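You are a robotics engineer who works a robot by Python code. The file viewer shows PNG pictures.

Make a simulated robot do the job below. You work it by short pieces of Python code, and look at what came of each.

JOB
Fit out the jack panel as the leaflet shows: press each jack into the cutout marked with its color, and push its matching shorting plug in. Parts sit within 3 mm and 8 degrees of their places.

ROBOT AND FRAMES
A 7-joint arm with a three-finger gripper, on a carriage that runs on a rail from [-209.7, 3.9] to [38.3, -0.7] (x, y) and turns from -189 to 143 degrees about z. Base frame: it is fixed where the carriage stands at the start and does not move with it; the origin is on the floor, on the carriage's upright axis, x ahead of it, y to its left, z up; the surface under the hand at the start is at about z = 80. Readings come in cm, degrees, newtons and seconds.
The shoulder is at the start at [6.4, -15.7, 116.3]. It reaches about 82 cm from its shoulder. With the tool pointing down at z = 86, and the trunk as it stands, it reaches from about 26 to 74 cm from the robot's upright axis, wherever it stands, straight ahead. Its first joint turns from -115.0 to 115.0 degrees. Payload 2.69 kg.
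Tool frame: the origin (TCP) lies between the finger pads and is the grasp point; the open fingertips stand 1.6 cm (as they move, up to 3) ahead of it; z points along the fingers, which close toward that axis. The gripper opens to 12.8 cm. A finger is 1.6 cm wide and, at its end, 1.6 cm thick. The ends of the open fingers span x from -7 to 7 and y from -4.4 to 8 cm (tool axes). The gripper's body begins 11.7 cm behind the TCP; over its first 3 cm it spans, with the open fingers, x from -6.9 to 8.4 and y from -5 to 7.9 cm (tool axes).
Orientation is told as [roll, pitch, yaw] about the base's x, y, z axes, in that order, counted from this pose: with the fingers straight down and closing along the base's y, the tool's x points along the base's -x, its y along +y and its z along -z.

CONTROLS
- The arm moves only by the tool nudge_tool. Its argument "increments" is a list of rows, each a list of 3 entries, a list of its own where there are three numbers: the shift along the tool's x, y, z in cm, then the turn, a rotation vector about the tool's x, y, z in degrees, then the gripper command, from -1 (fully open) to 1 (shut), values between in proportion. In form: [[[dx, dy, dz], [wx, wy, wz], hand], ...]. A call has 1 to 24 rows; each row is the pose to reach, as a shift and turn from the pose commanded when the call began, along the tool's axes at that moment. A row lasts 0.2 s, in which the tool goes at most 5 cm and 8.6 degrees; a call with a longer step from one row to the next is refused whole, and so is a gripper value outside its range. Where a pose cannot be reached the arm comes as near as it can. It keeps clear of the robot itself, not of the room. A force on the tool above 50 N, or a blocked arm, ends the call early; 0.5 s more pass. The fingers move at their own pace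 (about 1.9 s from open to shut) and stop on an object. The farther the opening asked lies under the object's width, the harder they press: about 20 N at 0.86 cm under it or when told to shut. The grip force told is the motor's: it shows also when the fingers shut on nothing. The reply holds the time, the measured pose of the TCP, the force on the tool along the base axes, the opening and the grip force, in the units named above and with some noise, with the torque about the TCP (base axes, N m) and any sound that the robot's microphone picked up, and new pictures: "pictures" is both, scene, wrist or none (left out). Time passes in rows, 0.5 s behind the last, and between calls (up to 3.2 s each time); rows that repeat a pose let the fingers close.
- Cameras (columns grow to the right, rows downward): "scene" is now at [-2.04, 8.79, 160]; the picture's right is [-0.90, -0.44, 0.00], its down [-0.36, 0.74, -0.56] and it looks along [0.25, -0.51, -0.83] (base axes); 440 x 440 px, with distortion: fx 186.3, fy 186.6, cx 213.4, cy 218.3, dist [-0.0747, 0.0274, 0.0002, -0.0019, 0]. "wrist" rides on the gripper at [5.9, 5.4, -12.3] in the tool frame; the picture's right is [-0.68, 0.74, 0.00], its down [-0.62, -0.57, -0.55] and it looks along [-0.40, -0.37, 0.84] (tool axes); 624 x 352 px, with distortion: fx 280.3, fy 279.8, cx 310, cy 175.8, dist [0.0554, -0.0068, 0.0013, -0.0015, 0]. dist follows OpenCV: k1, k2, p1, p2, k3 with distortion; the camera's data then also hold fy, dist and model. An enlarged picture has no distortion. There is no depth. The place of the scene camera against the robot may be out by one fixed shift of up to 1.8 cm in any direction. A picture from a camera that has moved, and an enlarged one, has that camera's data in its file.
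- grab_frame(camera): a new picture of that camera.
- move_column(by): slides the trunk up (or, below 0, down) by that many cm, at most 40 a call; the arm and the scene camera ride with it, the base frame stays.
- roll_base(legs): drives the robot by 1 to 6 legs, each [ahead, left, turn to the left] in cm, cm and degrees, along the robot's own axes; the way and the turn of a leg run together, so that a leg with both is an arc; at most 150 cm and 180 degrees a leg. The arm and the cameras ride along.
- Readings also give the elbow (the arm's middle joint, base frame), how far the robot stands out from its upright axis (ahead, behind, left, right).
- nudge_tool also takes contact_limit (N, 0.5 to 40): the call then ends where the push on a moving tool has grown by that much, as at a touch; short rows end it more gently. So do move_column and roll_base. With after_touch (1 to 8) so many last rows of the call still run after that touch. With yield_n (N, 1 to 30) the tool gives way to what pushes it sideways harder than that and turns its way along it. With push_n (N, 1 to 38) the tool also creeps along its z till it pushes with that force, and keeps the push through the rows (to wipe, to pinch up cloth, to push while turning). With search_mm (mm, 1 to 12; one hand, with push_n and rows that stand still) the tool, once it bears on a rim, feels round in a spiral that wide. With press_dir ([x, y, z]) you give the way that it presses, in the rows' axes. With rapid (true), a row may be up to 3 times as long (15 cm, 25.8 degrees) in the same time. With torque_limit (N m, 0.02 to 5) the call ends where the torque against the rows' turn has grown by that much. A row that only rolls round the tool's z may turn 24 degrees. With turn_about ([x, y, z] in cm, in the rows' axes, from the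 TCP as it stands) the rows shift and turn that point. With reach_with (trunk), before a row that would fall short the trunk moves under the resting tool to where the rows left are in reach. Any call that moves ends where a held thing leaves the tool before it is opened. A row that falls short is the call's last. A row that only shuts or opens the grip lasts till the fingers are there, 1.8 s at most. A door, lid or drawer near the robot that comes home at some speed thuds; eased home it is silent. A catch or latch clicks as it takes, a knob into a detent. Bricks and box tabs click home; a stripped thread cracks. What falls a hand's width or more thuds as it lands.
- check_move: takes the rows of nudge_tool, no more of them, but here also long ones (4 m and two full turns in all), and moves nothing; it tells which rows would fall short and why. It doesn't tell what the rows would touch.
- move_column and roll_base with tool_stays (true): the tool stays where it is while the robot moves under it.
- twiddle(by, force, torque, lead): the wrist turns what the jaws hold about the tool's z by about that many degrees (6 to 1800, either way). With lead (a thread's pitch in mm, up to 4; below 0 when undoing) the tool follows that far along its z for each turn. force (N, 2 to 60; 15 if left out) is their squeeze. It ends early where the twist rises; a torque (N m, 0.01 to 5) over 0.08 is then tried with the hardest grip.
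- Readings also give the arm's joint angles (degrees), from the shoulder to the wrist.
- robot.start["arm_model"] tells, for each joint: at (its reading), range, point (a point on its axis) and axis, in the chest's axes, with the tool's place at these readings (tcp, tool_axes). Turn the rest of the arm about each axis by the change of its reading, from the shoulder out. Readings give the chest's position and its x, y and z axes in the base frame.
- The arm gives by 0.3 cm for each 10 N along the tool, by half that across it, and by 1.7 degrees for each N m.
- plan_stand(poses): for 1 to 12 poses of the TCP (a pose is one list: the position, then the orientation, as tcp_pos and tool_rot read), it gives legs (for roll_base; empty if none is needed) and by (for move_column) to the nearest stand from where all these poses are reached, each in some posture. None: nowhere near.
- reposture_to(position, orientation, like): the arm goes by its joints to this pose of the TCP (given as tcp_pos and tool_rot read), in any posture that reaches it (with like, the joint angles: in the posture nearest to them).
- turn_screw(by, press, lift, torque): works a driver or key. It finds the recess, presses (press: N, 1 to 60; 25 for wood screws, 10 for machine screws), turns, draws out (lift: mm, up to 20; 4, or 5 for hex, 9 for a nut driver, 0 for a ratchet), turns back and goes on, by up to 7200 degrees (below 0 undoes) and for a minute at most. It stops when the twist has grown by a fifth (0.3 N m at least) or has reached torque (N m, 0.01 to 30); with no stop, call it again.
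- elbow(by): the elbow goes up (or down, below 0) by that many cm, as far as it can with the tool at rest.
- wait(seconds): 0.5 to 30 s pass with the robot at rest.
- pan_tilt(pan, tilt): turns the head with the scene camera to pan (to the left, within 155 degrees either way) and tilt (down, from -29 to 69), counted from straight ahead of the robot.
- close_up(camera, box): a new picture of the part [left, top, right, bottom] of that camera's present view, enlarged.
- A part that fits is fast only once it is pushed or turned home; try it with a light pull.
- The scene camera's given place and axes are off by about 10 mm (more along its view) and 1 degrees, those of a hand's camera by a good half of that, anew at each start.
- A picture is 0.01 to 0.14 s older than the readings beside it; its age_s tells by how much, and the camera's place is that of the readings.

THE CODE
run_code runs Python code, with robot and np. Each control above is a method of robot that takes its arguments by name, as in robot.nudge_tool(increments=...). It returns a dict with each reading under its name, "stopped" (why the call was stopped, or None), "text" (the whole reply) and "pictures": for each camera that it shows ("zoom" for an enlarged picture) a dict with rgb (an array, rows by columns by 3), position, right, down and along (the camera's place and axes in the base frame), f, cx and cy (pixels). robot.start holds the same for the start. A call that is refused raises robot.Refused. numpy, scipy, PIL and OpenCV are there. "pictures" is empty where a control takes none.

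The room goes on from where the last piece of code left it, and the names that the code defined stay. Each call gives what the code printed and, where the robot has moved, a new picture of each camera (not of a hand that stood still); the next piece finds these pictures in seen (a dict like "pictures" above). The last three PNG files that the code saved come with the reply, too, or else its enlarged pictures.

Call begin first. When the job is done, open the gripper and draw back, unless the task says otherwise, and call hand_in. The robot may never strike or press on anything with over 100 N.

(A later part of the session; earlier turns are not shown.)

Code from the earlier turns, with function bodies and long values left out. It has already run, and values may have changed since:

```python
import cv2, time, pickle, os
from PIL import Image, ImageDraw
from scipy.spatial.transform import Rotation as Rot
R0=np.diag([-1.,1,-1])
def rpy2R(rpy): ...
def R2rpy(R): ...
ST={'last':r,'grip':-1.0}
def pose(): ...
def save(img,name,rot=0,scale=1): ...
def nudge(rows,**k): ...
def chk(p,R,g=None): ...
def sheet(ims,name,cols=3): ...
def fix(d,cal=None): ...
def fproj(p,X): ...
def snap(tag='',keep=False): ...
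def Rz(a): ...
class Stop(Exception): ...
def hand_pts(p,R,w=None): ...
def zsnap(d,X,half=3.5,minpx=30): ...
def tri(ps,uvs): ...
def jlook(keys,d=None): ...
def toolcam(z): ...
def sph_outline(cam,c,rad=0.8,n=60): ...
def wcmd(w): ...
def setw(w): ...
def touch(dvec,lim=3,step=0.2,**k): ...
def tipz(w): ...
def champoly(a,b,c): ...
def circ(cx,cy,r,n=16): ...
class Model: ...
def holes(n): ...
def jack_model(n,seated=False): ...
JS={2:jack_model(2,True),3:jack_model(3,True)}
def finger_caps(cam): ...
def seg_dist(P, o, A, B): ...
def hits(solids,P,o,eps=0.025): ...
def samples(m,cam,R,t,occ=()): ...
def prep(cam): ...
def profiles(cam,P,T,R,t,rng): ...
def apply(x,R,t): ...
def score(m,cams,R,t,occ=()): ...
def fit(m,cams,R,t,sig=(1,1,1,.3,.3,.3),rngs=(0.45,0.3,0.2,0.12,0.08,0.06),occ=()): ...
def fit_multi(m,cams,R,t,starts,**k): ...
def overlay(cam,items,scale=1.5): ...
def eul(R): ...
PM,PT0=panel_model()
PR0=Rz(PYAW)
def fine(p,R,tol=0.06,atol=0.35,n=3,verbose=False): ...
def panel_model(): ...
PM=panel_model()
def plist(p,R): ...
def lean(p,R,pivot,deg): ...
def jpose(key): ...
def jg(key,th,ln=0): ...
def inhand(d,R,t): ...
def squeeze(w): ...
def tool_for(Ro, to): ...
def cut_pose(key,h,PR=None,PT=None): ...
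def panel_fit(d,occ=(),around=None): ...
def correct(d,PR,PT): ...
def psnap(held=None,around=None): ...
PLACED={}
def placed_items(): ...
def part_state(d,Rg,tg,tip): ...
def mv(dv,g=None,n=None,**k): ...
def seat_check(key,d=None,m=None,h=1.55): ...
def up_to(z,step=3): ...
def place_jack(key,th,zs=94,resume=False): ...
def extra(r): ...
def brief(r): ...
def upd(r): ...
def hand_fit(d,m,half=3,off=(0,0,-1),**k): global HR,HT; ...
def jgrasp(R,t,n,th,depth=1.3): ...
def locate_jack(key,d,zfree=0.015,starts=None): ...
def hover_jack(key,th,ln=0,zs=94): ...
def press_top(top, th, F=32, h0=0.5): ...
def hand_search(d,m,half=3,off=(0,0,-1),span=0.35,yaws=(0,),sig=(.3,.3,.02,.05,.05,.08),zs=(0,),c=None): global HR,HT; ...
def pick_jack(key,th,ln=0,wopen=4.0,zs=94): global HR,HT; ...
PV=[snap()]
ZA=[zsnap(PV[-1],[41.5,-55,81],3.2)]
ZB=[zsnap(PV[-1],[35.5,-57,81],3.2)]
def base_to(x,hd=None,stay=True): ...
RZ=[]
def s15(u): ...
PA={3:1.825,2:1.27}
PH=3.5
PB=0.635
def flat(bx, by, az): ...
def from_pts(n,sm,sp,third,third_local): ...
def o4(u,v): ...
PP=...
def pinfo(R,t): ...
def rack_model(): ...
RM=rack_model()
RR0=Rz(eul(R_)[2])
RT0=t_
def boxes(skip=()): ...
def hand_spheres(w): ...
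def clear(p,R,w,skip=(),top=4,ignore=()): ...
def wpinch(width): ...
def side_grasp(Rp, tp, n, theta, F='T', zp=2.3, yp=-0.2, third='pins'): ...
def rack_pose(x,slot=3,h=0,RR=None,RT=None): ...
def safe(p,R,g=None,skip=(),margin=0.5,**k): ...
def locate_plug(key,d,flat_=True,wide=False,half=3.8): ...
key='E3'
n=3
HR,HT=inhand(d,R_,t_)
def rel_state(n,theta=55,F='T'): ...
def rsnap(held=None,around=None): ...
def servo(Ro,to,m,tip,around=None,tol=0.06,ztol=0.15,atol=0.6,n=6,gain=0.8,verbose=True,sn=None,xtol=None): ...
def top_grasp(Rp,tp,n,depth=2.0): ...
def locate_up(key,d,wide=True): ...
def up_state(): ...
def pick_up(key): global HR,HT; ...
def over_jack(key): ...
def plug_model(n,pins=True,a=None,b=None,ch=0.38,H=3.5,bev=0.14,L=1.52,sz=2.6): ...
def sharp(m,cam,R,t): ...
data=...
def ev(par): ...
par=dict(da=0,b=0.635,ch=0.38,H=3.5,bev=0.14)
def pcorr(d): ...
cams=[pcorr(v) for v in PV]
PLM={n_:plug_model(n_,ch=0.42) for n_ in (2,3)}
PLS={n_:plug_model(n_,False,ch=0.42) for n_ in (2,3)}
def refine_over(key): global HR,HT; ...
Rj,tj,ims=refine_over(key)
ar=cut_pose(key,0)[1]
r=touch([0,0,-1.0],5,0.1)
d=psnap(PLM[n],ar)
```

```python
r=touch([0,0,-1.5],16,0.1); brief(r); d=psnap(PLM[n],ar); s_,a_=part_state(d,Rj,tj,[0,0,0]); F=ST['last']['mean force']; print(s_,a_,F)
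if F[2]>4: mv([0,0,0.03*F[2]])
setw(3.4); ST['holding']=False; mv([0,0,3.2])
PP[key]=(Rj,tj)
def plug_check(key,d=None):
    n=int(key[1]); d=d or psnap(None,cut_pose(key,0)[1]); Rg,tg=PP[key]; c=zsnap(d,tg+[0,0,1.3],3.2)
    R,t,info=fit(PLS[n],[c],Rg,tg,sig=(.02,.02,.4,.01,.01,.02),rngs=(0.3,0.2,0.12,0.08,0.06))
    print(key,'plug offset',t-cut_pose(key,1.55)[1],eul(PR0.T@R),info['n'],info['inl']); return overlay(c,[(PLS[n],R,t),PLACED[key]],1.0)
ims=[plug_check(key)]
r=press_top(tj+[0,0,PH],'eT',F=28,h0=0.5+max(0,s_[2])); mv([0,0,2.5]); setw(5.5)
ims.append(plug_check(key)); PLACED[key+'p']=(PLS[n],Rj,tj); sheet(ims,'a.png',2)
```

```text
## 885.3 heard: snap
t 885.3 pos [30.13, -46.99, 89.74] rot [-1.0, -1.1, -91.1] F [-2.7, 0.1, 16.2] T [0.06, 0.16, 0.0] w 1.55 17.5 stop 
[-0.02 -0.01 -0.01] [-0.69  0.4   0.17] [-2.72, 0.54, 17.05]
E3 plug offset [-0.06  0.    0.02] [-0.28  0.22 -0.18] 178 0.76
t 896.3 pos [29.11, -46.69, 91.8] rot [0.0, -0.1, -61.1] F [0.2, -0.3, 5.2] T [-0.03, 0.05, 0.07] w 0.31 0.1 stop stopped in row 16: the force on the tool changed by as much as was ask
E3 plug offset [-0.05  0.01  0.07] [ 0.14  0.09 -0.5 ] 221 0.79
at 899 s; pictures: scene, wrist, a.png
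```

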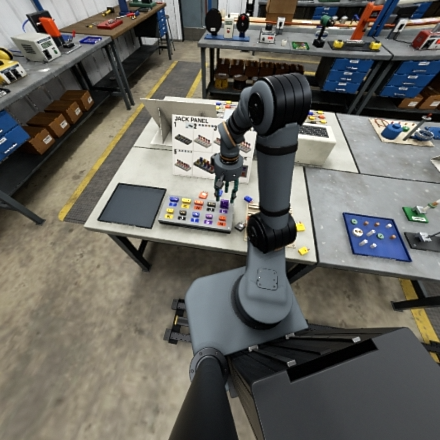

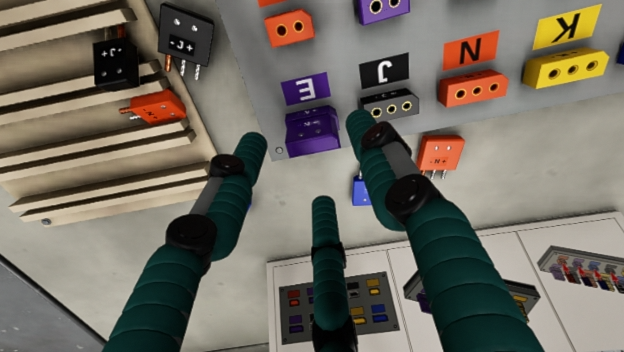

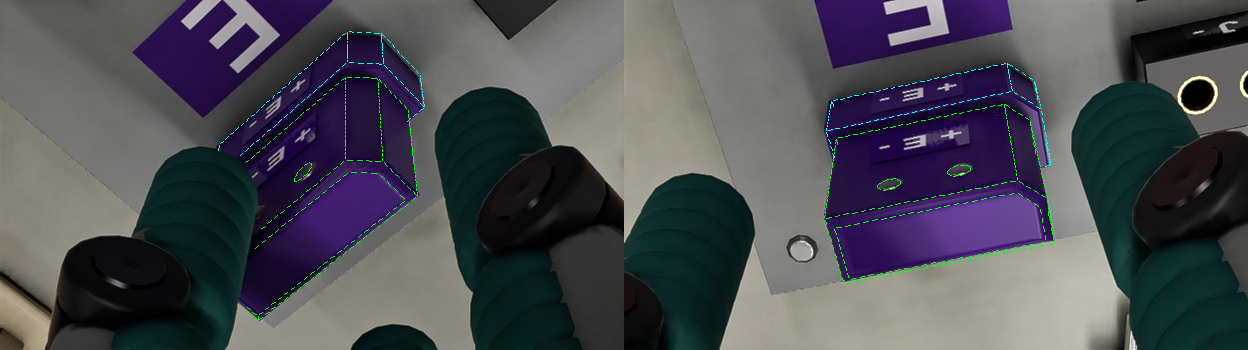

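```python
def grasp2(Rp,tp,n,theta,roll=0,F='T',zp=1.75,yp=-0.25,third='pins'):
    p,R=side_grasp(np.eye(3),np.zeros(3),n,theta,F,zp,yp,third); c=np.array([0,yp,zp]); Q=Rz(roll)
    return Rp@(c+Q@(p-c))+tp,Rp@Q@R
def search(key,thetas,rolls,zps,yp=-0.3,dw=0.5,top=8):
    n=int(key[1]); out=[]
    for third in ('pins','back'):
        for th in thetas:
            for ro in rolls:
                for zp in zps:
                    p,R=grasp2(*PP[key],n,th,ro,'T',zp,yp,third); c=clear(p,R,wpinch(2*PA[n])+dw,[key],3)
                    sc=min(x[0]+(0.35 if x[2].endswith('tips') or (x[1]=='plate' and x[2].endswith('tip')) else 0) for x in c)
                    out.append((round(sc,2),third,th,ro,zp,c))
    out.sort(key=lambda x:-x[0])
    for o in out[:top]: print(o)
    return out
print(pinfo(*PP['J3'])); o=search('J3',[-40,-30,-20,-10,0,10,20,30,40],[-12,-6,0,6,12],[1.0,1.5,2.0,2.5])
for k_ in ['N3','T3','T2','J2','K3','K2','E2']:
    print(k_,pinfo(*PP[k_])); o=search(k_,[55] if k_ in('J2','K3','K2','E2') else [0,15],[0],[2.3] if k_ in('J2','K3','K2','E2') else [1.75],top=3)
```

```text
c [ 20.77 -39.2   81.01] az 55.1 el 0.9 roll -12.2
(0.18, 'back', -20, -6, 2.0, [(0.02, 'plate', 'Atip'), (0.11, 'table', 'tips'), (0.18, 'rail', 'A')])
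(0.13, 'back', -30, 0, 2.0, [(-0.2, 'table', 'tips'), (0.13, 'J2', 'Akn'), (0.15, 'panel', 'Ttip')])
(0.12, 'back', -20, 0, 1.5, [(-0.19, 'table', 'tips'), (0.12, 'rail', 'Atip'), (0.17, 'J2', 'Akn')])
(0.09, 'back', -10, -12, 2.0, [(-0.25, 'plate', 'Atip'), (0.09, 'panel', 'Tkn'), (0.12, 'rail', 'A')])
(0.09, 'back', 0, -12, 1.0, [(-0.26, 'plate', 'Atip'), (0.1, 'J2', 'Akn'), (0.11, 'panel', 'Tkn')])
(0.08, 'back', -30, -6, 2.5, [(0.08, 'panel', 'Ttip'), (0.09, 'plate', 'Atip'), (0.1, 'table', 'tips')])
(0.08, 'back', -20, 0, 2.0, [(-0.18, 'table', 'tips'), (0.08, 'panel', 'Ttip'), (0.25, 'rail', 'Atip')])
(0.06, 'back', -20, -12, 2.0, [(-0.27, 'plate', 'Atip'), (0.06, 'J2', 'Akn'), (0.08, 'rail', 'A')])
N3 c [ 40.47 -54.98  80.7 ] az 76.8 el 0.0 roll 0.0
(0.5, 'pins', 0, 0, 1.75, [(0.15, 'table', 'tips'), (1.09, 'T3pins', 'Btip'), (1.31, 'T3', 'Btip')])
(0.47, 'pins', 15, 0, 1.75, [(0.12, 'table', 'tips'), (1.08, 'panel', 'Bkn'), (1.09, 'T3pins', 'Btip')])
(-1.69, 'back', 0, 0, 1.75, [(-1.69, 'panel', 'Tkn'), (0.15, 'table', 'tips'), (0.58, 'jackN3', 'Tkn')])
T3 c [ 33.92 -56.85  80.7 ] az -101.0 el 0.0 roll 0.0
(0.5, 'back', 0, 0, 1.75, [(0.15, 'table', 'tips'), (0.97, 'N3pins', 'Atip'), (1.06, 'N3', 'Atip')])
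(0.47, 'pins', 15, 0, 1.75, [(0.12, 'table', 'tips'), (0.75, 'panel', 'Tkn'), (0.96, 'N3pins', 'Btip')])
(-0.23, 'pins', 0, 0, 1.75, [(-0.23, 'panel', 'Tkn'), (0.15, 'table', 'tips'), (0.96, 'N3pins', 'Btip')])
T2 c [ 17.79 -55.99  80.99] az -38.3 el -6.3 roll -5.3
(0.5, 'pins', 15, 0, 1.75, [(0.15, 'table', 'tips'), (0.55, 'plate', 'Btip'), (0.72, 'rail', 'Ttip')])
(0.46, 'pins', 0, 0, 1.75, [(0.11, 'plate', 'Ttip'), (0.18, 'table', 'tips'), (0.49, 'rail', 'Ttip')])
(0.33, 'back', 0, 0, 1.75, [(-0.02, 'table', 'tips'), (0.42, 'plate', 'Atip'), (1.75, 'rail', 'Atip')])
J2 c [ 15.45 -39.91  82.98] az -93.7 el 42.4 roll -1.4
(0.24, 'pins', 55, 0, 2.3, [(0.24, 'rail', 'Atip'), (0.96, 'rail', 'Atip'), (1.03, 'J3', 'Btip')])
(-0.61, 'back', 55, 0, 2.3, [(-0.61, 'N2', 'Ttip'), (0.32, 'rail', 'Btip'), (0.33, 'N2pins', 'Ttip')])
K3 c [ -7.26 -43.1   80.7 ] az 102.7 el 0.0 roll 0.0
(-0.2, 'pins', 55, 0, 2.3, [(-0.55, 'plate', 'Atip'), (0.03, 'rail', 'Akn'), (0.05, 'table', 'tips')])
(-3.43, 'back', 55, 0, 2.3, [(-3.78, 'table', 'tips'), (-3.14, 'table', 'Tkn'), (-0.74, 'K2pins', 'Tprox')])
K2 c [ -7.32 -31.2   80.7 ] az 34.0 el 0.0 roll 0.0
(0.21, 'pins', 55, 0, 2.3, [(0.03, 'table', 'tips'), (0.21, 'plate', 'A'), (0.89, 'table', 'Akn')])
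(-2.13, 'back', 55, 0, 2.3, [(-2.48, 'table', 'tips'), (-1.51, 'table', 'Tkn'), (0.41, 'plate', 'B')])
E2 c [ 12.12 -30.24  80.7 ] az 151.0 el 0.0 roll 0.0
(0.38, 'pins', 55, 0, 2.3, [(0.03, 'table', 'tips'), (0.24, 'plate', 'Btip'), (0.89, 'table', 'Bkn')])
(-1.37, 'back', 55, 0, 2.3, [(-1.72, 'table', 'tips'), (-0.93, 'table', 'Tkn'), (0.22, 'plate', 'Atip')])
at 899 s; pictures: none, as the robot has not moved
```

```python
up_to(97); safe([21,-42,97],rpy2R([0,0,-100]))
base_to(0,-67)
key='J3'; n=3; ST['key']=key
R=rpy2R([0,0,-100]); safe([20.8,-39.3,90],R,verbose=True)
d=snap(); R_,t_,im=locate_plug(key,d,flat_=False); save(im,'a.png',scale=1.5)
for p_,y_ in [([21.3,-39.2,84],-100),([21.5,-36,84],-65),([22.8,-32.3,84],-65)]: print(chk(p_,rpy2R([0,0,y_]))['text'][:80],clear(np.array(p_),rpy2R([0,0,y_]),0.5,[key]))
```

```text
base [-0.0, -0.08, -67.9] [9.5, -23.1, 7.5, 128.5, -13.7, 51.4, 32.4] [20.78, -42.01, 97.15] None
t 905.4 pos [20.65, -39.17, 89.91] rot [-0.2, 0.0, -100.2] F [0.8, 0.3, -0.4] T [-0.01, -0.03, -0.01] w 5.45 0.2 stop 
[7.3, -23.5, 16.1, 141.3, -7.0, 26.3, 42.2]
J3 c [ 20.81 -39.22  81.03] az 55.1 el 1.7 roll -11.7 259 0.86 7.51
every row is in reach [(0.71, 'panel', 'Tkn'), (1.34, 'table', 'tips'), (1.83, 'plate', 'Btip'), (2.32, 'rail', 'Btip')]
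every row is in reach [(0.72, 'panel', 'Tkn'), (1.34, 'table', 'tips'), (1.77, 'plate', 'Atip'), (2.23, 'rail', 'Atip')]
every row is in reach [(1.34, 'table', 'tips'), (1.4, 'panel', 'Bkn'), (3.16, 'plate', 'Atip'), (3.49, 'table', 'Tkn')]
at 906 s; pictures: scene, wrist, a.png
```

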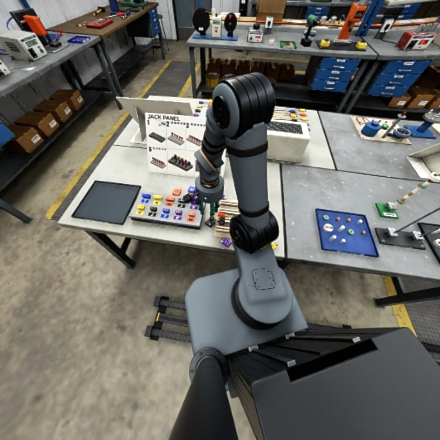

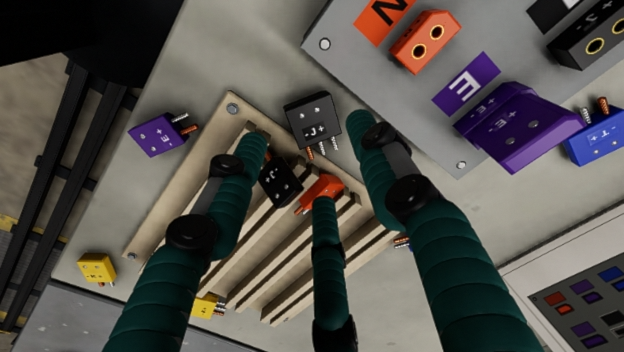

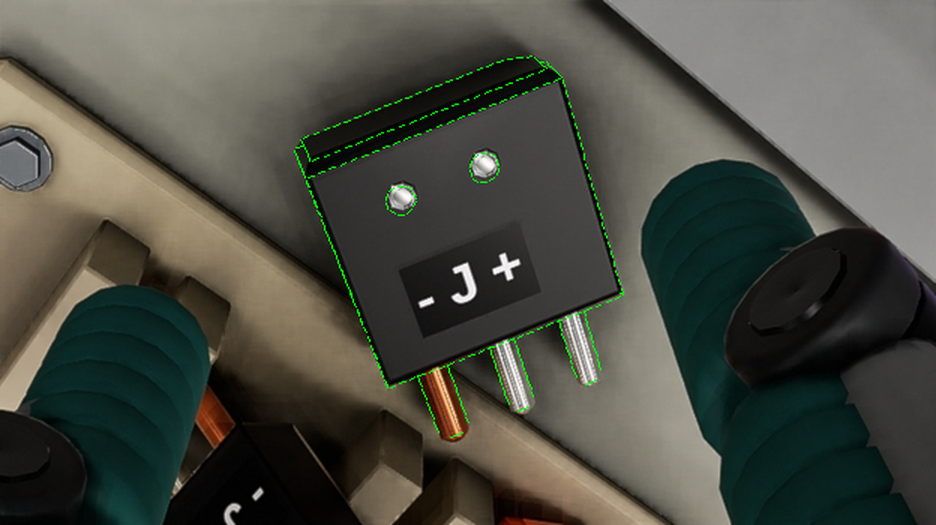

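```python
base_to(-8)
def drag(wps,F=4,step=0.35,astep=3):
    p0,R_0=pose(); rows=[]; cur=np.zeros(3)
    for w_ in wps:
        w_=np.array(w_,float); k_=int(np.ceil(max(np.linalg.norm((w_-cur)[:2])/step,abs(w_[2]-cur[2])/astep)))
        for j in range(1,k_+1):
            v=cur+(w_-cur)*j/k_; rows.append([list(map(float,R_0.T@[v[0],v[1],0])),list(map(float,R_0.T@[0,0,v[2]])),ST['grip']])
        cur=w_
    assert len(rows)<=23,len(rows)
    r=nudge([[[0,0,0],[0,0,0],ST['grip']]]+rows,push_n=F); brief(r); return r
cc=PP[key][1]+PP[key][0][:,2]*1.75
R=rpy2R([0,0,-100]); safe([cc[0],cc[1],85.5],R,g=wcmd(0.9),skip=[key]); fine(np.array([cc[0],cc[1],85.2]),R,tol=0.15,atol=1,n=2)
r=touch([0,0,-1.5],2.5,0.1); brief(r)
drag([[0.55,0.3,18],[0.65,1.5,33]])
mv([0,0,4.5]); setw(6)
PP[key]=flat(cc[0]+0.65,cc[1]+1.5,88)
d=snap(); save(zsnap(d,[21.4,-37.7,81],5)['rgb'],'b.png',scale=1.5); R_,t_,im=locate_plug(key,d,wide=True); save(im,'a.png',scale=1.5)
```

```text
base [-8.04, 0.01, -67.6] [-1.2, -23.2, 21.9, 129.9, -8.5, 32.8, 48.3] [20.64, -39.22, 89.89] None
Traceback (most recent call last):
  File "code80", line 13, in <module>
    R=rpy2R([0,0,-100]); safe([cc[0],cc[1],85.5],R,g=wcmd(0.9),skip=[key]); fine(np.array([cc[0],cc[1],85.2]),R,tol=0.15,atol=1,n=2)
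                         ~~~~^^^^^^^^^^^^^^^^^^^^^^^^^^^^^^^^^^^^^^^^^^^^^
  File "code68", line 13, in safe
    if worst[0]<min(margin,c0-0.1): raise Stop(f'path too close: {worst}')
                                    ^^^^^^^^^^^^^^^^^^^^^^^^^^^^^^^^^^^^^^
Stop: path too close: (-0.47, 'panel', 'Ttip')
at 908 s; pictures: scene, wrist
```

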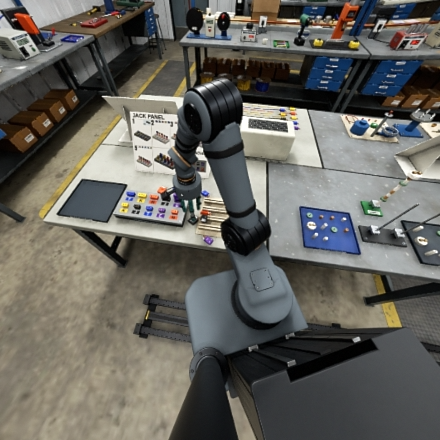

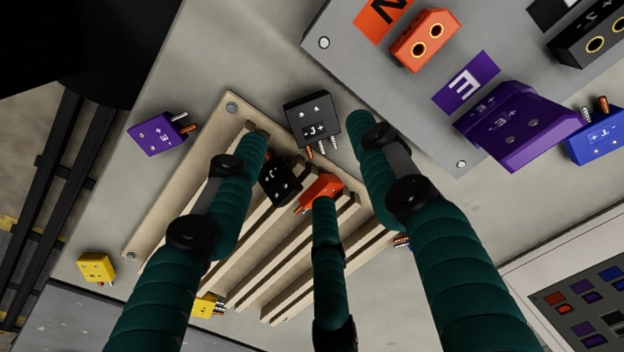

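```python
setw(0.9)
R=rpy2R([0,0,-100]); safe([cc[0],cc[1],85.5],R,skip=[key]); fine(np.array([cc[0],cc[1],85.2]),R,tol=0.15,atol=1,n=2)
r=touch([0,0,-1.5],2.5,0.1); brief(r)
drag([[0.55,0.3,18],[0.65,1.5,33]])
mv([0,0,6]); setw(6)
PP[key]=flat(cc[0]+0.65,cc[1]+1.5,88)
d=snap(); R_,t_,im=locate_plug(key,d,wide=True); save(im,'a.png',scale=1.5)
```

```text
t 915.0 pos [20.67, -39.24, 84.58] rot [0.2, 0.2, -100.2] F [-0.4, -0.8, 0.5] T [0.01, 0.02, -0.01] w 0.85 0.1 stop stopped in row 9: the force on the tool changed by as much as was aske
t 917.9 pos [21.18, -37.74, 84.28] rot [0.0, 0.1, -66.9] F [-0.8, 0.3, -0.6] T [-0.03, 0.05, -0.03] w 0.85 0.1 stop 
J3 c [ 21.47 -37.9   80.7 ] az 85.3 el -0.0 roll 0.0 93 0.68 2.73
at 921 s; pictures: scene, wrist, a.png
```

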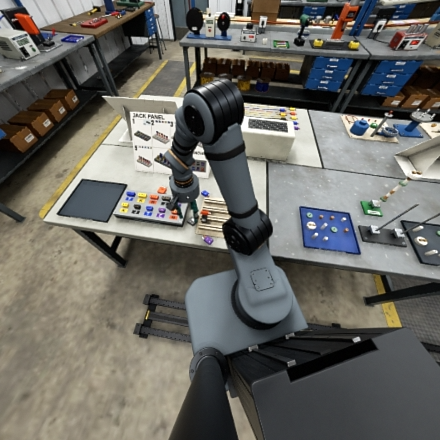

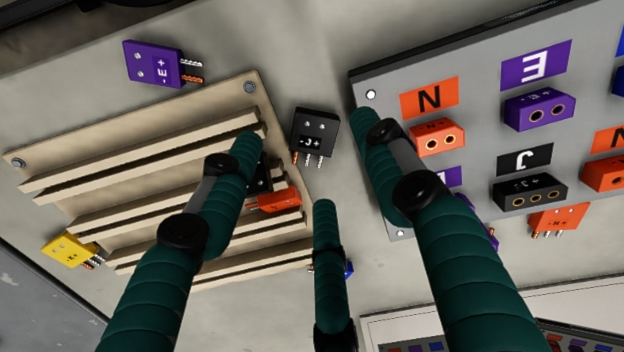

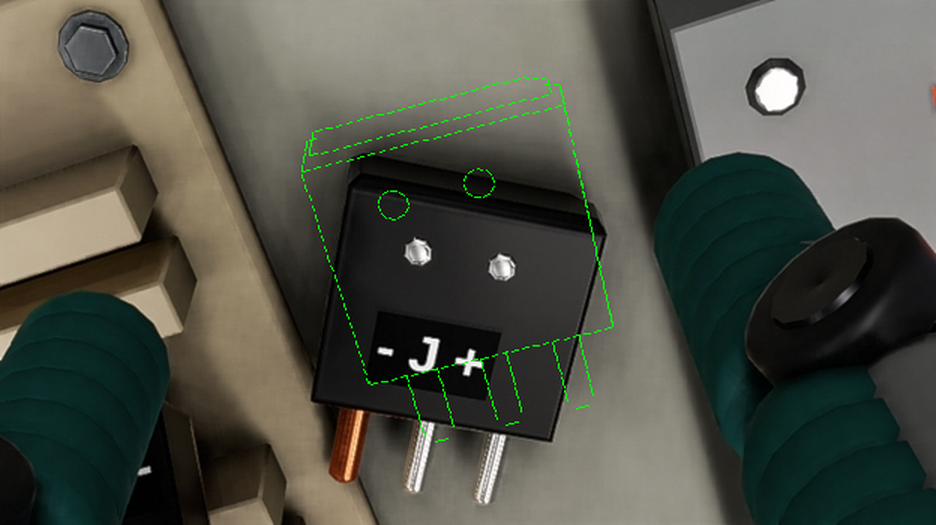

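```python
def search_plug(key,d,span=1.2,ya=30,half=5):
    n=int(key[1]); R,t=PP[key]; cc=t+R[:,2]*1.75; az0=np.degrees(np.arctan2(R[1,2],R[0,2])); c=zsnap(d,cc,half); cand=[]
    im=np.sqrt(c['rgb'].astype(np.float32)+6)*12; im=cv2.GaussianBlur(im,(0,0),3.0); gx=cv2.Sobel(im,cv2.CV_32F,1,0); gy=cv2.Sobel(im,cv2.CV_32F,0,1)
    for az in np.arange(az0-ya,az0+ya+1,5):
        R0_,t0_=flat(cc[0],cc[1],az); P,T,Wt=samples(PLM[n],{k:v for k,v in c.items() if k!='Rt'},R0_,t0_); X=P@R0_.T+t0_
        tg=fproj(c,X+0.02*T@R0_.T)-fproj(c,X); tg/=np.linalg.norm(tg,axis=1)[:,None]+1e-9
        for dx in np.arange(-span,span+.01,0.15):
            for dy in np.arange(-span,span+.01,0.15):
                uv=np.rint(fproj(c,X+[dx,dy,0])).astype(int); u=np.clip(uv[:,0],0,gx.shape[1]-1); v=np.clip(uv[:,1],0,gx.shape[0]-1)
                g=np.linalg.norm(-gx[v,u]*tg[:,1:]+gy[v,u]*tg[:,:1],axis=1); cand.append((np.minimum(g,40).mean(),dx,dy,az))
    cand.sort(reverse=True); _,dx,dy,az=cand[0]; PP[key]=flat(cc[0]+dx,cc[1]+dy,az)
    return locate_plug(key,d,wide=True)
R_,t_,im=search_plug(key,d); ims=[im]
def drag(wps,F=4,step=0.35,astep=3):
    for i in range(3):
        r=nudge([[[0,0,0],[0,0,0],ST['grip']]]*8,push_n=F)
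        if r['mean force'][2]>F*0.7: break
    print('pressing',r['mean force'])
    p0,R_0=pose(); rows=[]; cur=np.zeros(3)
    for w_ in wps:
        w_=np.array(w_,float); k_=int(np.ceil(max(np.linalg.norm((w_-cur)[:2])/step,abs(w_[2]-cur[2])/astep)))
        for j in range(1,k_+1):
            v=cur+(w_-cur)*j/k_; rows.append([list(map(float,R_0.T@[v[0],v[1],0])),list(map(float,R_0.T@[0,0,v[2]])),ST['grip']])
        cur=w_
    assert len(rows)<=24,len(rows)
    r=nudge(rows,push_n=F); brief(r); return r
cc=PP[key][1]+PP[key][0][:,2]*1.75; az=np.degrees(np.arctan2(PP[key][0][1,2],PP[key][0][0,2]))
setw(0.9); R=rpy2R([0,0,-100]); safe([cc[0],cc[1],85.5],R,skip=[key]); fine(np.array([cc[0],cc[1],84.9]),R,tol=0.15,atol=1,n=2)
r=touch([0,0,-1.5],2.5,0.1); brief(r)
tgt=np.array([21.55,-35.8])-cc[:2]
drag([[21.45-cc[0],0.7,(88-az)*.7],[*tgt,88-az]],F=5)
mv([0,0,6]); setw(6)
PP[key]=flat(21.55,-35.8,88)
d=snap(); R_,t_,im=search_plug(key,d,1.5,30); sheet(ims+[im],'a.png',2)
```

```text
J3 c [ 21.05 -38.88  80.7 ] az 59.5 el -0.0 roll 0.1 259 0.92 7.37
t 927.9 pos [20.88, -39.04, 84.17] rot [0.1, 0.2, -100.0] F [-0.6, 0.3, 0.8] T [0.01, 0.01, -0.01] w 0.82 0.0 stop stopped in row 9: the force on the tool changed by as much as was aske
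pressing [0.03, -0.02, 4.17]
t 932.9 pos [21.38, -36.01, 83.98] rot [0.3, 0.1, -71.6] F [-0.7, -2.1, 5.4] T [-0.13, 0.03, -0.07] w 0.82 0.1 stop 
J3 c [ 21.59 -36.08  80.7 ] az 74.6 el 0.0 roll -0.0 235 0.91 7.78
at 936 s; pictures: scene, wrist, a.png
```

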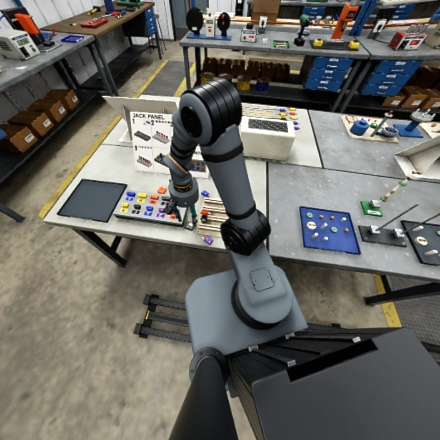

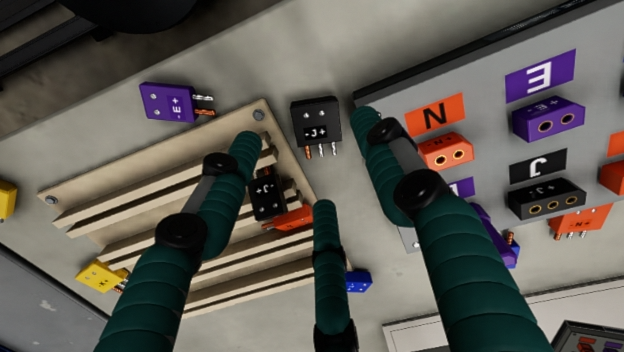

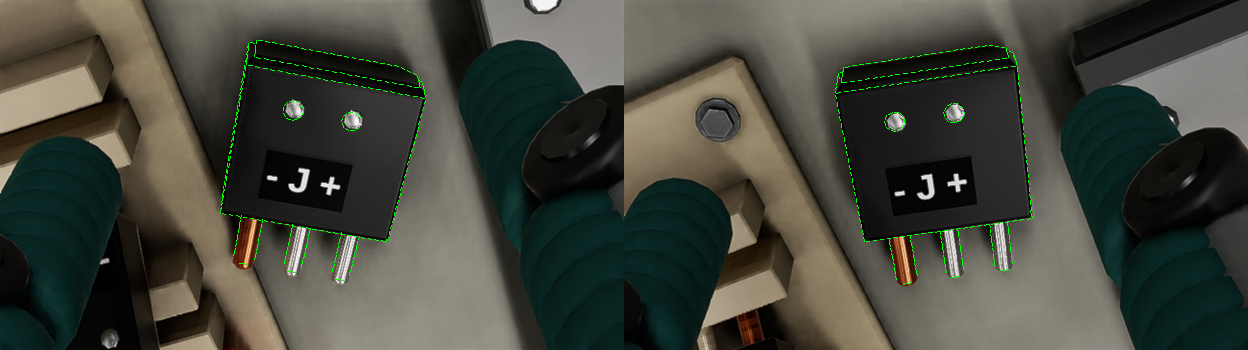

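```python
def pcen(key):
    R,t=PP[key]; return t+R[:,2]*1.75,np.degrees(np.arctan2(R[1,2],R[0,2]))
cc,az=pcen(key)
setw(0.9); R=rpy2R([0,0,-80]); safe([cc[0],cc[1],85.5],R,skip=[key]); fine(np.array([cc[0],cc[1],84.7]),R,tol=0.15,atol=1,n=2)
r=touch([0,0,-1.5],2.5,0.1)
drag([[0.1,1.6,0],[22.6-cc[0],-32.4-cc[1],0]],F=5)
mv([0,0,6]); setw(6)
PP[key]=flat(22.6,-32.6,az)
d=snap(); R_,t_,im=search_plug(key,d,1.0,20); save(im,'a.png')
o=search('J3',[0,10],[0],[1.75],yp=-0.25,dw=1.0,top=3)
STA=(-1.0,-62.0,140)
for F in 'TAB':
    p,R=side_grasp(*PP[key],3,0,F,1.75); p2,R2=side_grasp(*flat(*STA),3,0,F,1.75); print(F,R2rpy(R),R2rpy(R2),chk(p,R)['text'][:50])
```

```text
pressing [-0.34, 0.06, 4.99]
t 947.7 pos [22.69, -32.28, 83.93] rot [-0.3, -0.1, -80.3] F [-1.0, -1.9, 3.5] T [0.0, 0.01, 0.01] w 0.77 0.1 stop 
J3 c [ 22.35 -32.72  80.7 ] az 75.6 el 0.0 roll -0.1 264 0.86 7.73
(0.45, 'pins', 0, 0, 1.75, [(0.1, 'table', 'tips'), (0.9, 'plate', 'Btip'), (1.05, 'panel', 'Akn')])
(0.41, 'pins', 10, 0, 1.75, [(0.06, 'table', 'tips'), (0.89, 'plate', 'Btip'), (1.24, 'panel', 'Atip')])
(0.03, 'back', 0, 0, 1.75, [(0.03, 'panel', 'Bkn'), (0.1, 'table', 'tips'), (0.44, 'plate', 'Atip')])
T [  0.     0.   165.61] [   0.    0. -130.] every row is in reach
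A [ 0.    0.   45.61] [  0.   0. 110.] every row is in reach
B [  0.     0.   -74.39] [  0.   0. -10.] every row is in reach
at 951 s; pictures: scene, wrist, a.png
```

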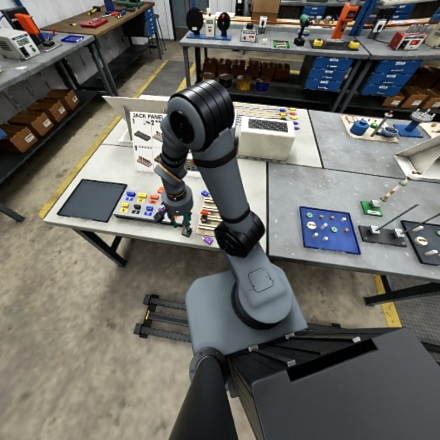

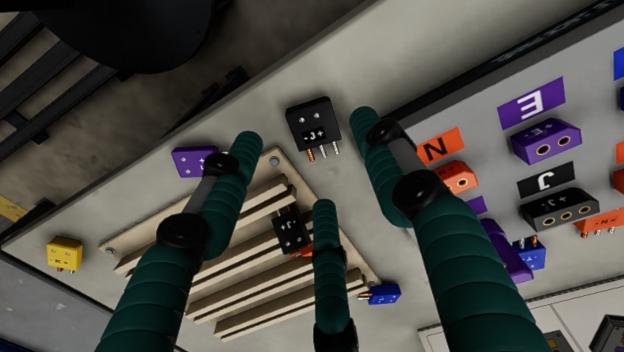

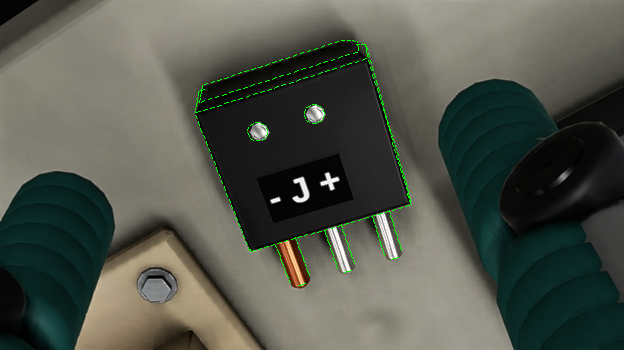

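```python
GR={}
def rel_state(n):
    p,R=grasp2(np.eye(3),np.zeros(3),n,**GR); return f"shift {R@HT+p} rot {eul(R@HR)}"
def approach(key,theta,F='T',zp=1.75,third='pins',roll=0,yp=-0.25,flat_=True,zs=96,dw=1.3,h=4.0):
    n=int(key[1]); wc=wpinch(2*PA[n]); ST['key']=key; GR.clear(); GR.update(theta=theta,roll=roll,F=F,zp=zp,yp=yp,third=third)
    p,R=grasp2(*PP[key],n,**GR); up_to(zs-1); setw(wc+dw)
    if abs(theta)>30:
        yaw=R2rpy(grasp2(*flat(0,0,pcen(key)[1]),n,0,0,F,zp,yp,third)[1])[2]
        safe([p[0],p[1],zs],rpy2R([0,0,yaw]))
    safe([p[0],p[1],zs-2],R); safe(p+[0,0,h],R,skip=[key])
    d=snap(); return locate_plug(key,d,flat_,wide=True)[2]
def pinch(key,flat_=True,table=True,dw=0.5,margin=0.15):
    global HR,HT
    n=int(key[1]); wc=wpinch(2*PA[n]); p,R=grasp2(*PP[key],n,**GR)
    safe(p+[0,0,1.7],R,skip=[key],margin=margin); d=fine(p+[0,0,1.6],R,tol=0.12,atol=0.6,n=3); R_,t_,im=locate_plug(key,d,flat_); ims=[im]
    p,R=grasp2(*PP[key],n,**GR); setw(wc+dw+0.4); r=touch(p+[0,0,0.6]-d['pt'],3,0.2)
    if r['stopped']: brief(r); sheet(ims,'a.png'); raise Stop('touched early')
    setw(wc+dw); d=fine(p+[0,0,0.5],R,tol=0.1,atol=0.6,n=2)
    r=touch([0,0,-1.0 if table else p[2]-d['pt'][2]],2.5,0.07); d=snap(); print('over plan',d['pt']-p,bool(r['stopped'])); R_,t_,im=locate_plug(key,d,flat_); ims.append(im)
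    if table and d['pt'][2]-p[2]>0.42: sheet(ims,'a.png'); raise Stop('too high')
    HR,HT=inhand(d,R_,t_); print('before',rel_state(n)); ST['holding']=True
    for w_ in [wc-0.3,wc-1.15]: r=squeeze(w_)
    print('grip',r['grip_width'],r['grip_force'])
    if abs(r['grip_width']-(wc-0.15))>0.2: sheet(ims+[zsnap(snap(),t_,4)['rgb']],'a.png'); raise Stop('odd width')
    for h in [0.4,0.8,2.0]:
        r=touch([0,0,h],5,0.25)
        if r['stopped']: brief(r); raise Stop('caught on lifting')
    d=snap(); Ro,to,info,c=hand_fit(d,PLM[n],3.8,(0,0,1),sig=(.1,.1,.05,.08,.08,.08),rngs=(.3,.2,.15,.1,.07)); print(r['grip_width'],r['grip_force'],rel_state(n),info['n'],info['inl']); ims.append(overlay(c,[(PLM[n],Ro,to)],1))
    if info['inl']<0.65 or info['n']<80: sheet(ims,'a.png'); raise Stop('check the grip')
    return ims
def lay(key,x,y,az,zs=95,bx=None):
    n=int(key[1]); wc=wpinch(2*PA[n]); up_to(zs,2); Ro,to=flat(x,y,az); p,R=tool_for(Ro,to)
    safe([p[0],p[1],zs],R,skip=[key],astep=6,step=3); safe(p+[0,0,1.0],R,skip=[key],step=2)
    r=touch([0,0,-1.6],2.5,0.1); d=snap(); print('laid',part_state(d,Ro,to,[0,0,0]),bool(r['stopped']))
    setw(wc+0.4); setw(wc+1.0); ST['holding']=False; mv([0,0,3]); PP[key]=(Ro,to)
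    d=snap(); return [locate_plug(key,d,wide=True)[2]]
ims=[approach('J3',0,'B')]; ims+=pinch('J3'); sheet(ims,'a.png',2)
```

```text
J3 c [ 22.4  -32.74  80.7 ] az 75.5 el 0.0 roll 0.0 263 0.92 7.77
J3 c [ 22.41 -32.74  80.7 ] az 75.6 el 0.0 roll -0.0 262 0.86 7.68
over plan [ 0.11  0.04 -0.14] True
J3 c [ 22.37 -32.76  80.71] az 75.6 el -0.0 roll -0.0 258 0.9 7.59
before shift [-0.12 -0.14 -0.09] rot [ 0.12 -0.26 -0.01]
grip 4.39 18.9
4.39 17.8 shift [ 0.08 -0.14 -0.18] rot [ 0.29 -0.93  0.58] 224 0.79
at 971 s; pictures: scene, wrist, a.png
```

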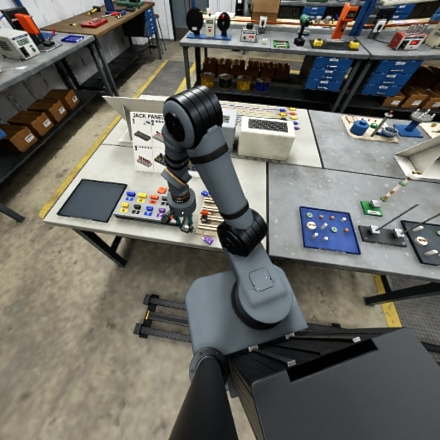

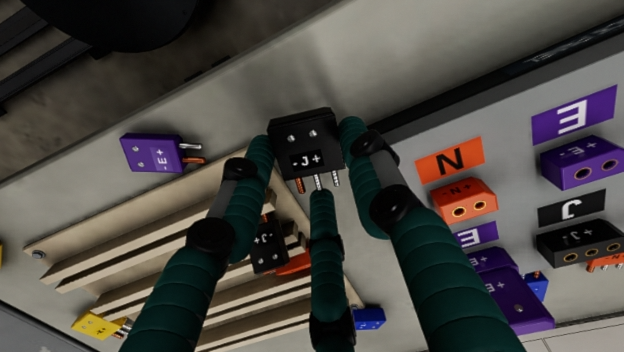

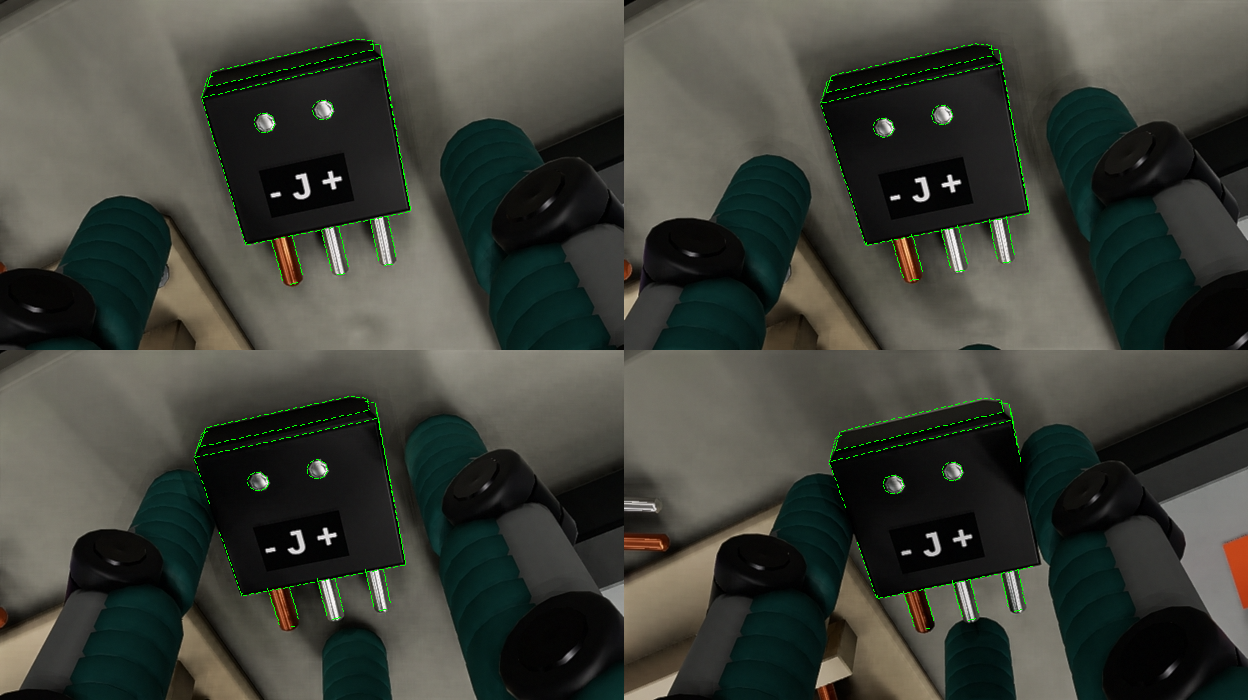

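```python
ims=lay('J3',*STA); up_to(96); base_to(14)
def lean_pick(key):
    ims=[approach(key,55,'T',2.3,yp=-0.3)]; return ims+pinch(key)
def stand(key,x=4):
    n=int(key[1]); wc=wpinch(2*PA[n]); ar=rack_pose(x)[1]
    p0,R_0=pose(); safe(p0+[0,0,max(0,94-p0[2])],R_0,skip=[key],step=2)
    p,R=tool_for(*rack_pose(x,3,1.52+2.0)); safe(p+[0,0,5],R,skip=[key],astep=5); safe(p,R,skip=[key],step=2)
    d=rsnap(PLM[n],ar); Ro,to,info,c=hand_fit(d,PLM[n],3.8,(0,0,.5),sig=(.1,.04,.1,.05,.05,.05)); print('over rack',rel_state(n),info['n'],info['inl'],d['corr']); ims=[overlay(c,[(PLM[n],Ro,to),(RM,RR0,RT0)],1)]
    if info['inl']<0.65 or info['n']<80: sheet(ims,'a.png'); raise Stop('check the grip')
    for dy in [0,0.12,-0.12]:
        Rg,tg=rack_pose(x,3,1.52+0.3); d,e=servo(Rg,tg+[0,dy,0],PLM[n],[0,0,-1.52],ar,sn=rsnap,xtol=0.4,atol=0.8)
        r=touch([0,0,-2.2],3,0.1)
        d=rsnap(PLM[n],ar); Ro,to,info,c=hand_fit(d,PLS[n],3.8,(0,0,.5),sig=(.1,.04,.1,.08,.08,.08)); s_,a_=part_state(d,*rack_pose(x,3,0),[0,0,0]); print('in rack',s_,a_,info['inl'])
        if s_[2]<0.9: break
        mv([0,0,0.6])
    if 0.15<s_[2]<0.9:
        r=touch([0,0,-s_[2]-0.3],5,0.1); d=rsnap(PLM[n],ar); s_,a_=part_state(d,*rack_pose(x,3,0),[0,0,0]); print('in rack',s_,a_)
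    ims.append(overlay(c,[(PLS[n],Ro,to),(RM,RR0,RT0)],1))
    if s_[2]>0.3: sheet(ims,'a.png'); raise Stop('not in the slot')
    PP[key]=rack_pose(x+s_[0]); setw(wc+0.35); setw(wc+0.9); ST['holding']=False
    p0,R_0=pose(); mv(-3*R_0[:,2]+[0,0,0.5]); mv([0,0,4])
    p,R=top_grasp(*PP[key],n); safe(p+[0,0,8],R,g=wcmd(4.5)); safe(p+[0,0,3.5],R)
    d=rsnap(); ims.append(locate_up(key,d)[2]); return ims
def insert(key,resume=False):
    n=int(key[1]); ar=cut_pose(key,0)[1]
    if not resume: over_jack(key)
    Rj,tj,ims=refine_over(key)
    for dx,dy in [(0,0),(0,0),(0.1,0),(-0.1,0),(0,0.1),(0,-0.1)]:
        d,e=servo(Rj,tj+[dx,dy,1.52+0.25],PLM[n],[0,0,-1.52],ar,tol=0.05)
        r=touch([0,0,-0.95],6,0.1); d=psnap(PLM[n],ar); s_,a_=part_state(d,Rj,tj+[0,0,1.52],[0,0,-1.52]); print(' first push',s_,a_,ST['last']['mean force'],bool(r['stopped']))
        if s_[2]<-0.3: break
        mv([0,0,0.5])
    else: sheet(ims+[zsnap(d,tj+[0,0,1],3)['rgb']],'a.png'); raise Stop('not entering')
    r=touch([0,0,-(1.52+s_[2])-0.6],17,0.1); d=psnap(PLM[n],ar); s_,a_=part_state(d,Rj,tj,[0,0,0]); F=ST['last']['mean force']; print(' second push',s_,a_,F,bool(r['stopped']))
    if s_[2]>0.8: sheet(ims+[zsnap(d,tj+[0,0,1],3)['rgb']],'a.png'); raise Stop('stuck early')
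    if F[2]>4: mv([0,0,0.03*F[2]])
    setw(3.4); ST['holding']=False; mv([0,0,3.2]); PP[key]=(Rj,tj)
    r=press_top(tj+[0,0,PH],'eT',F=28,h0=0.5+max(0,s_[2])); mv([0,0,2.5]); setw(5.5)
    ims.append(plug_check(key)); PLACED[key+'p']=(PLS[n],Rj,tj); return ims
ims+=lean_pick('J3'); sheet(ims,'a.png')
```

```text
laid (array([ 0.07,  0.04, -0.25]), array([0.09, 0.15, 0.11])) True
J3 c [ -0.82 -62.15  80.7 ] az 140.3 el 0.0 roll 0.0 262 0.79 7.48
base [14.51, -0.39, -68.0] [43.7, -8.1, 41.3, 73.8, -21.3, 77.0, -114.5] [0.7, -63.16, 95.87] None
J3 c [ -0.73 -62.12  80.7 ] az 140.2 el -0.0 roll -0.0 172 0.82 7.15
J3 c [ -0.7  -62.14  80.7 ] az 140.5 el -0.1 roll 0.0 213 0.83 7.2
over plan [-0.03 -0.08  0.16] True
J3 c [ -0.79 -62.13  80.7 ] az 140.0 el -0.0 roll -0.1 206 0.75 6.8
before shift [0.02 0.15 0.1 ] rot [-0.18  0.7  -0.04]
grip 4.29 20.0
4.29 19.6 shift [-0.02  0.17  0.02] rot [-0.42  0.54  0.52] 179 0.88
at 1020 s; pictures: scene, wrist, a.png
```

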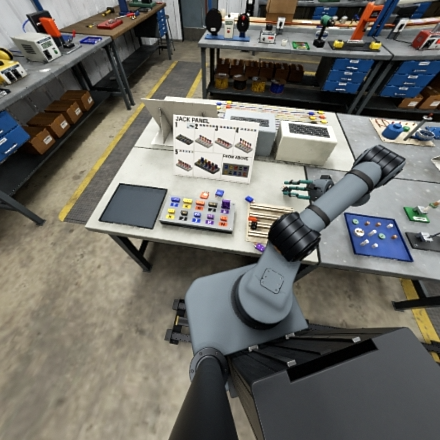

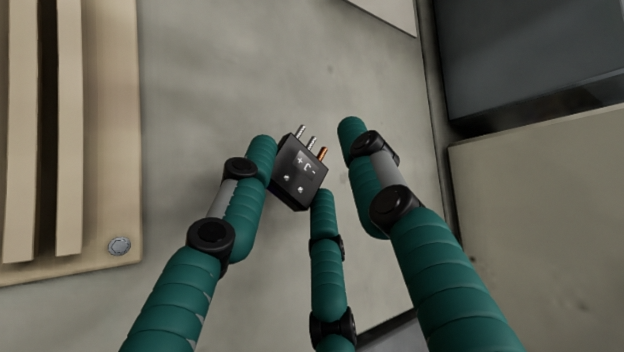

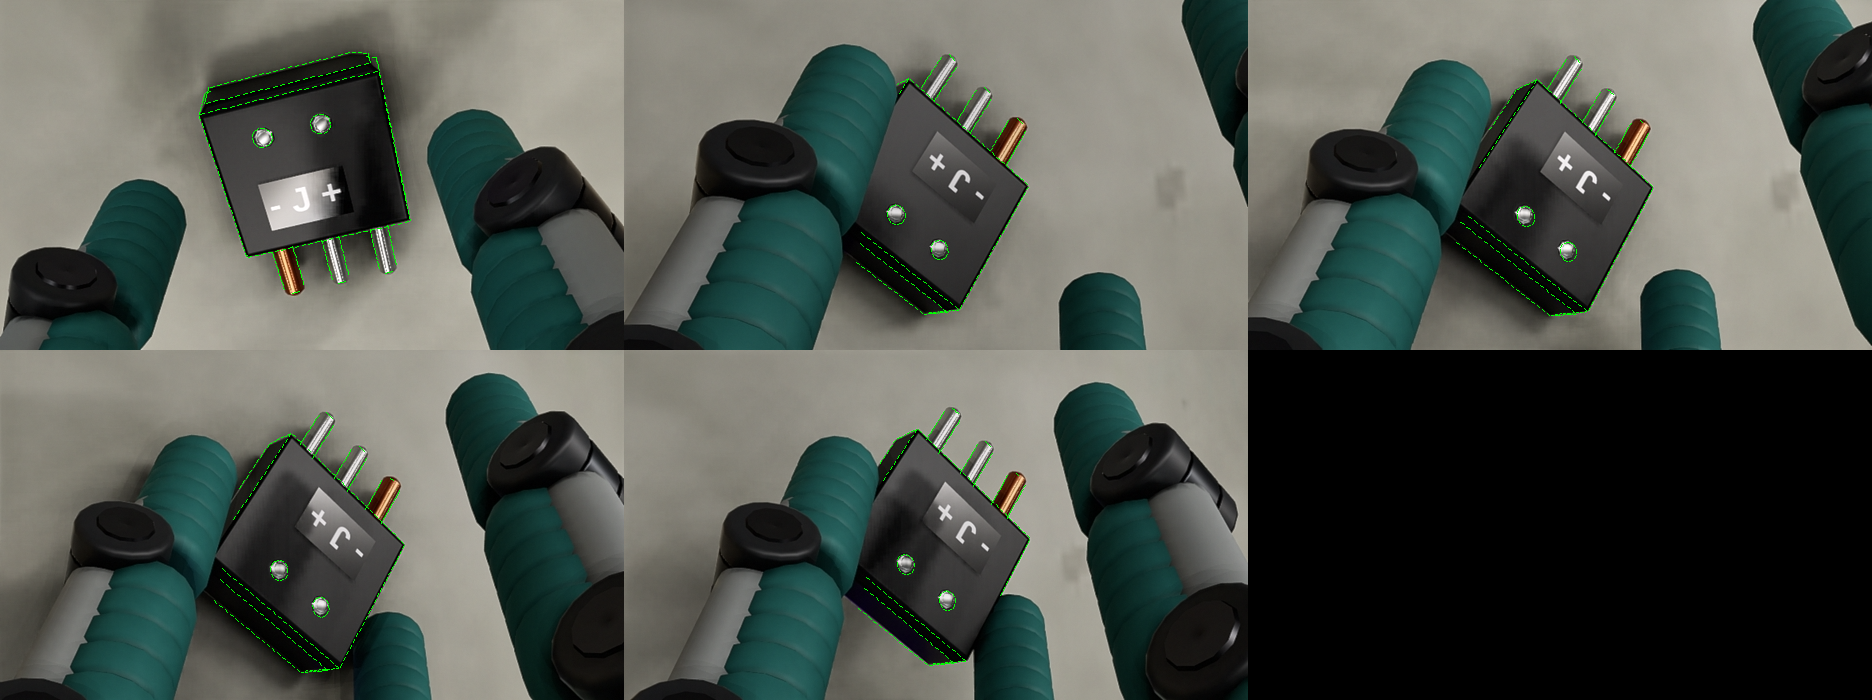

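```python
ims=stand('J3'); sheet(ims,'a.png'); ims+=pick_up('J3'); sheet(ims,'a.png'); print(ST['last']['joint angles'])
```

```text
over rack shift [-0.03  0.18  0.03] rot [-0.26  0.79  0.57] 178 0.87 [-0.04  0.15  0.06]
servo 2 err [-0.03 -0.02  0.08] rot [ 0.15 -0.12  0.49]
in rack [-0.01  0.11  0.  ] [-0.32  0.17 -0.23] 0.95
J3 [  3.8  -51.13  82.41] [-0.63  0.28 -2.36] 223 0.78 7.55
J3 [  3.78 -51.13  82.41] [-0.78  0.33 -2.65] 184 0.82 7.48
before [ 0.07 -0.98  4.38] [-0.93  0.34 -0.21]
  1.59 17.3 [-0.02 -0.99  4.38] [-0.48  0.69 -1.06] 56 0.93
  1.59 17.1 [-0.04 -0.99  4.38] [-0.59  0.64 -0.48] 58 0.86
[51.5, -22.0, 25.9, 118.7, -10.6, 41.4, -15.8]
at 1064 s; pictures: scene, wrist, a.png
```

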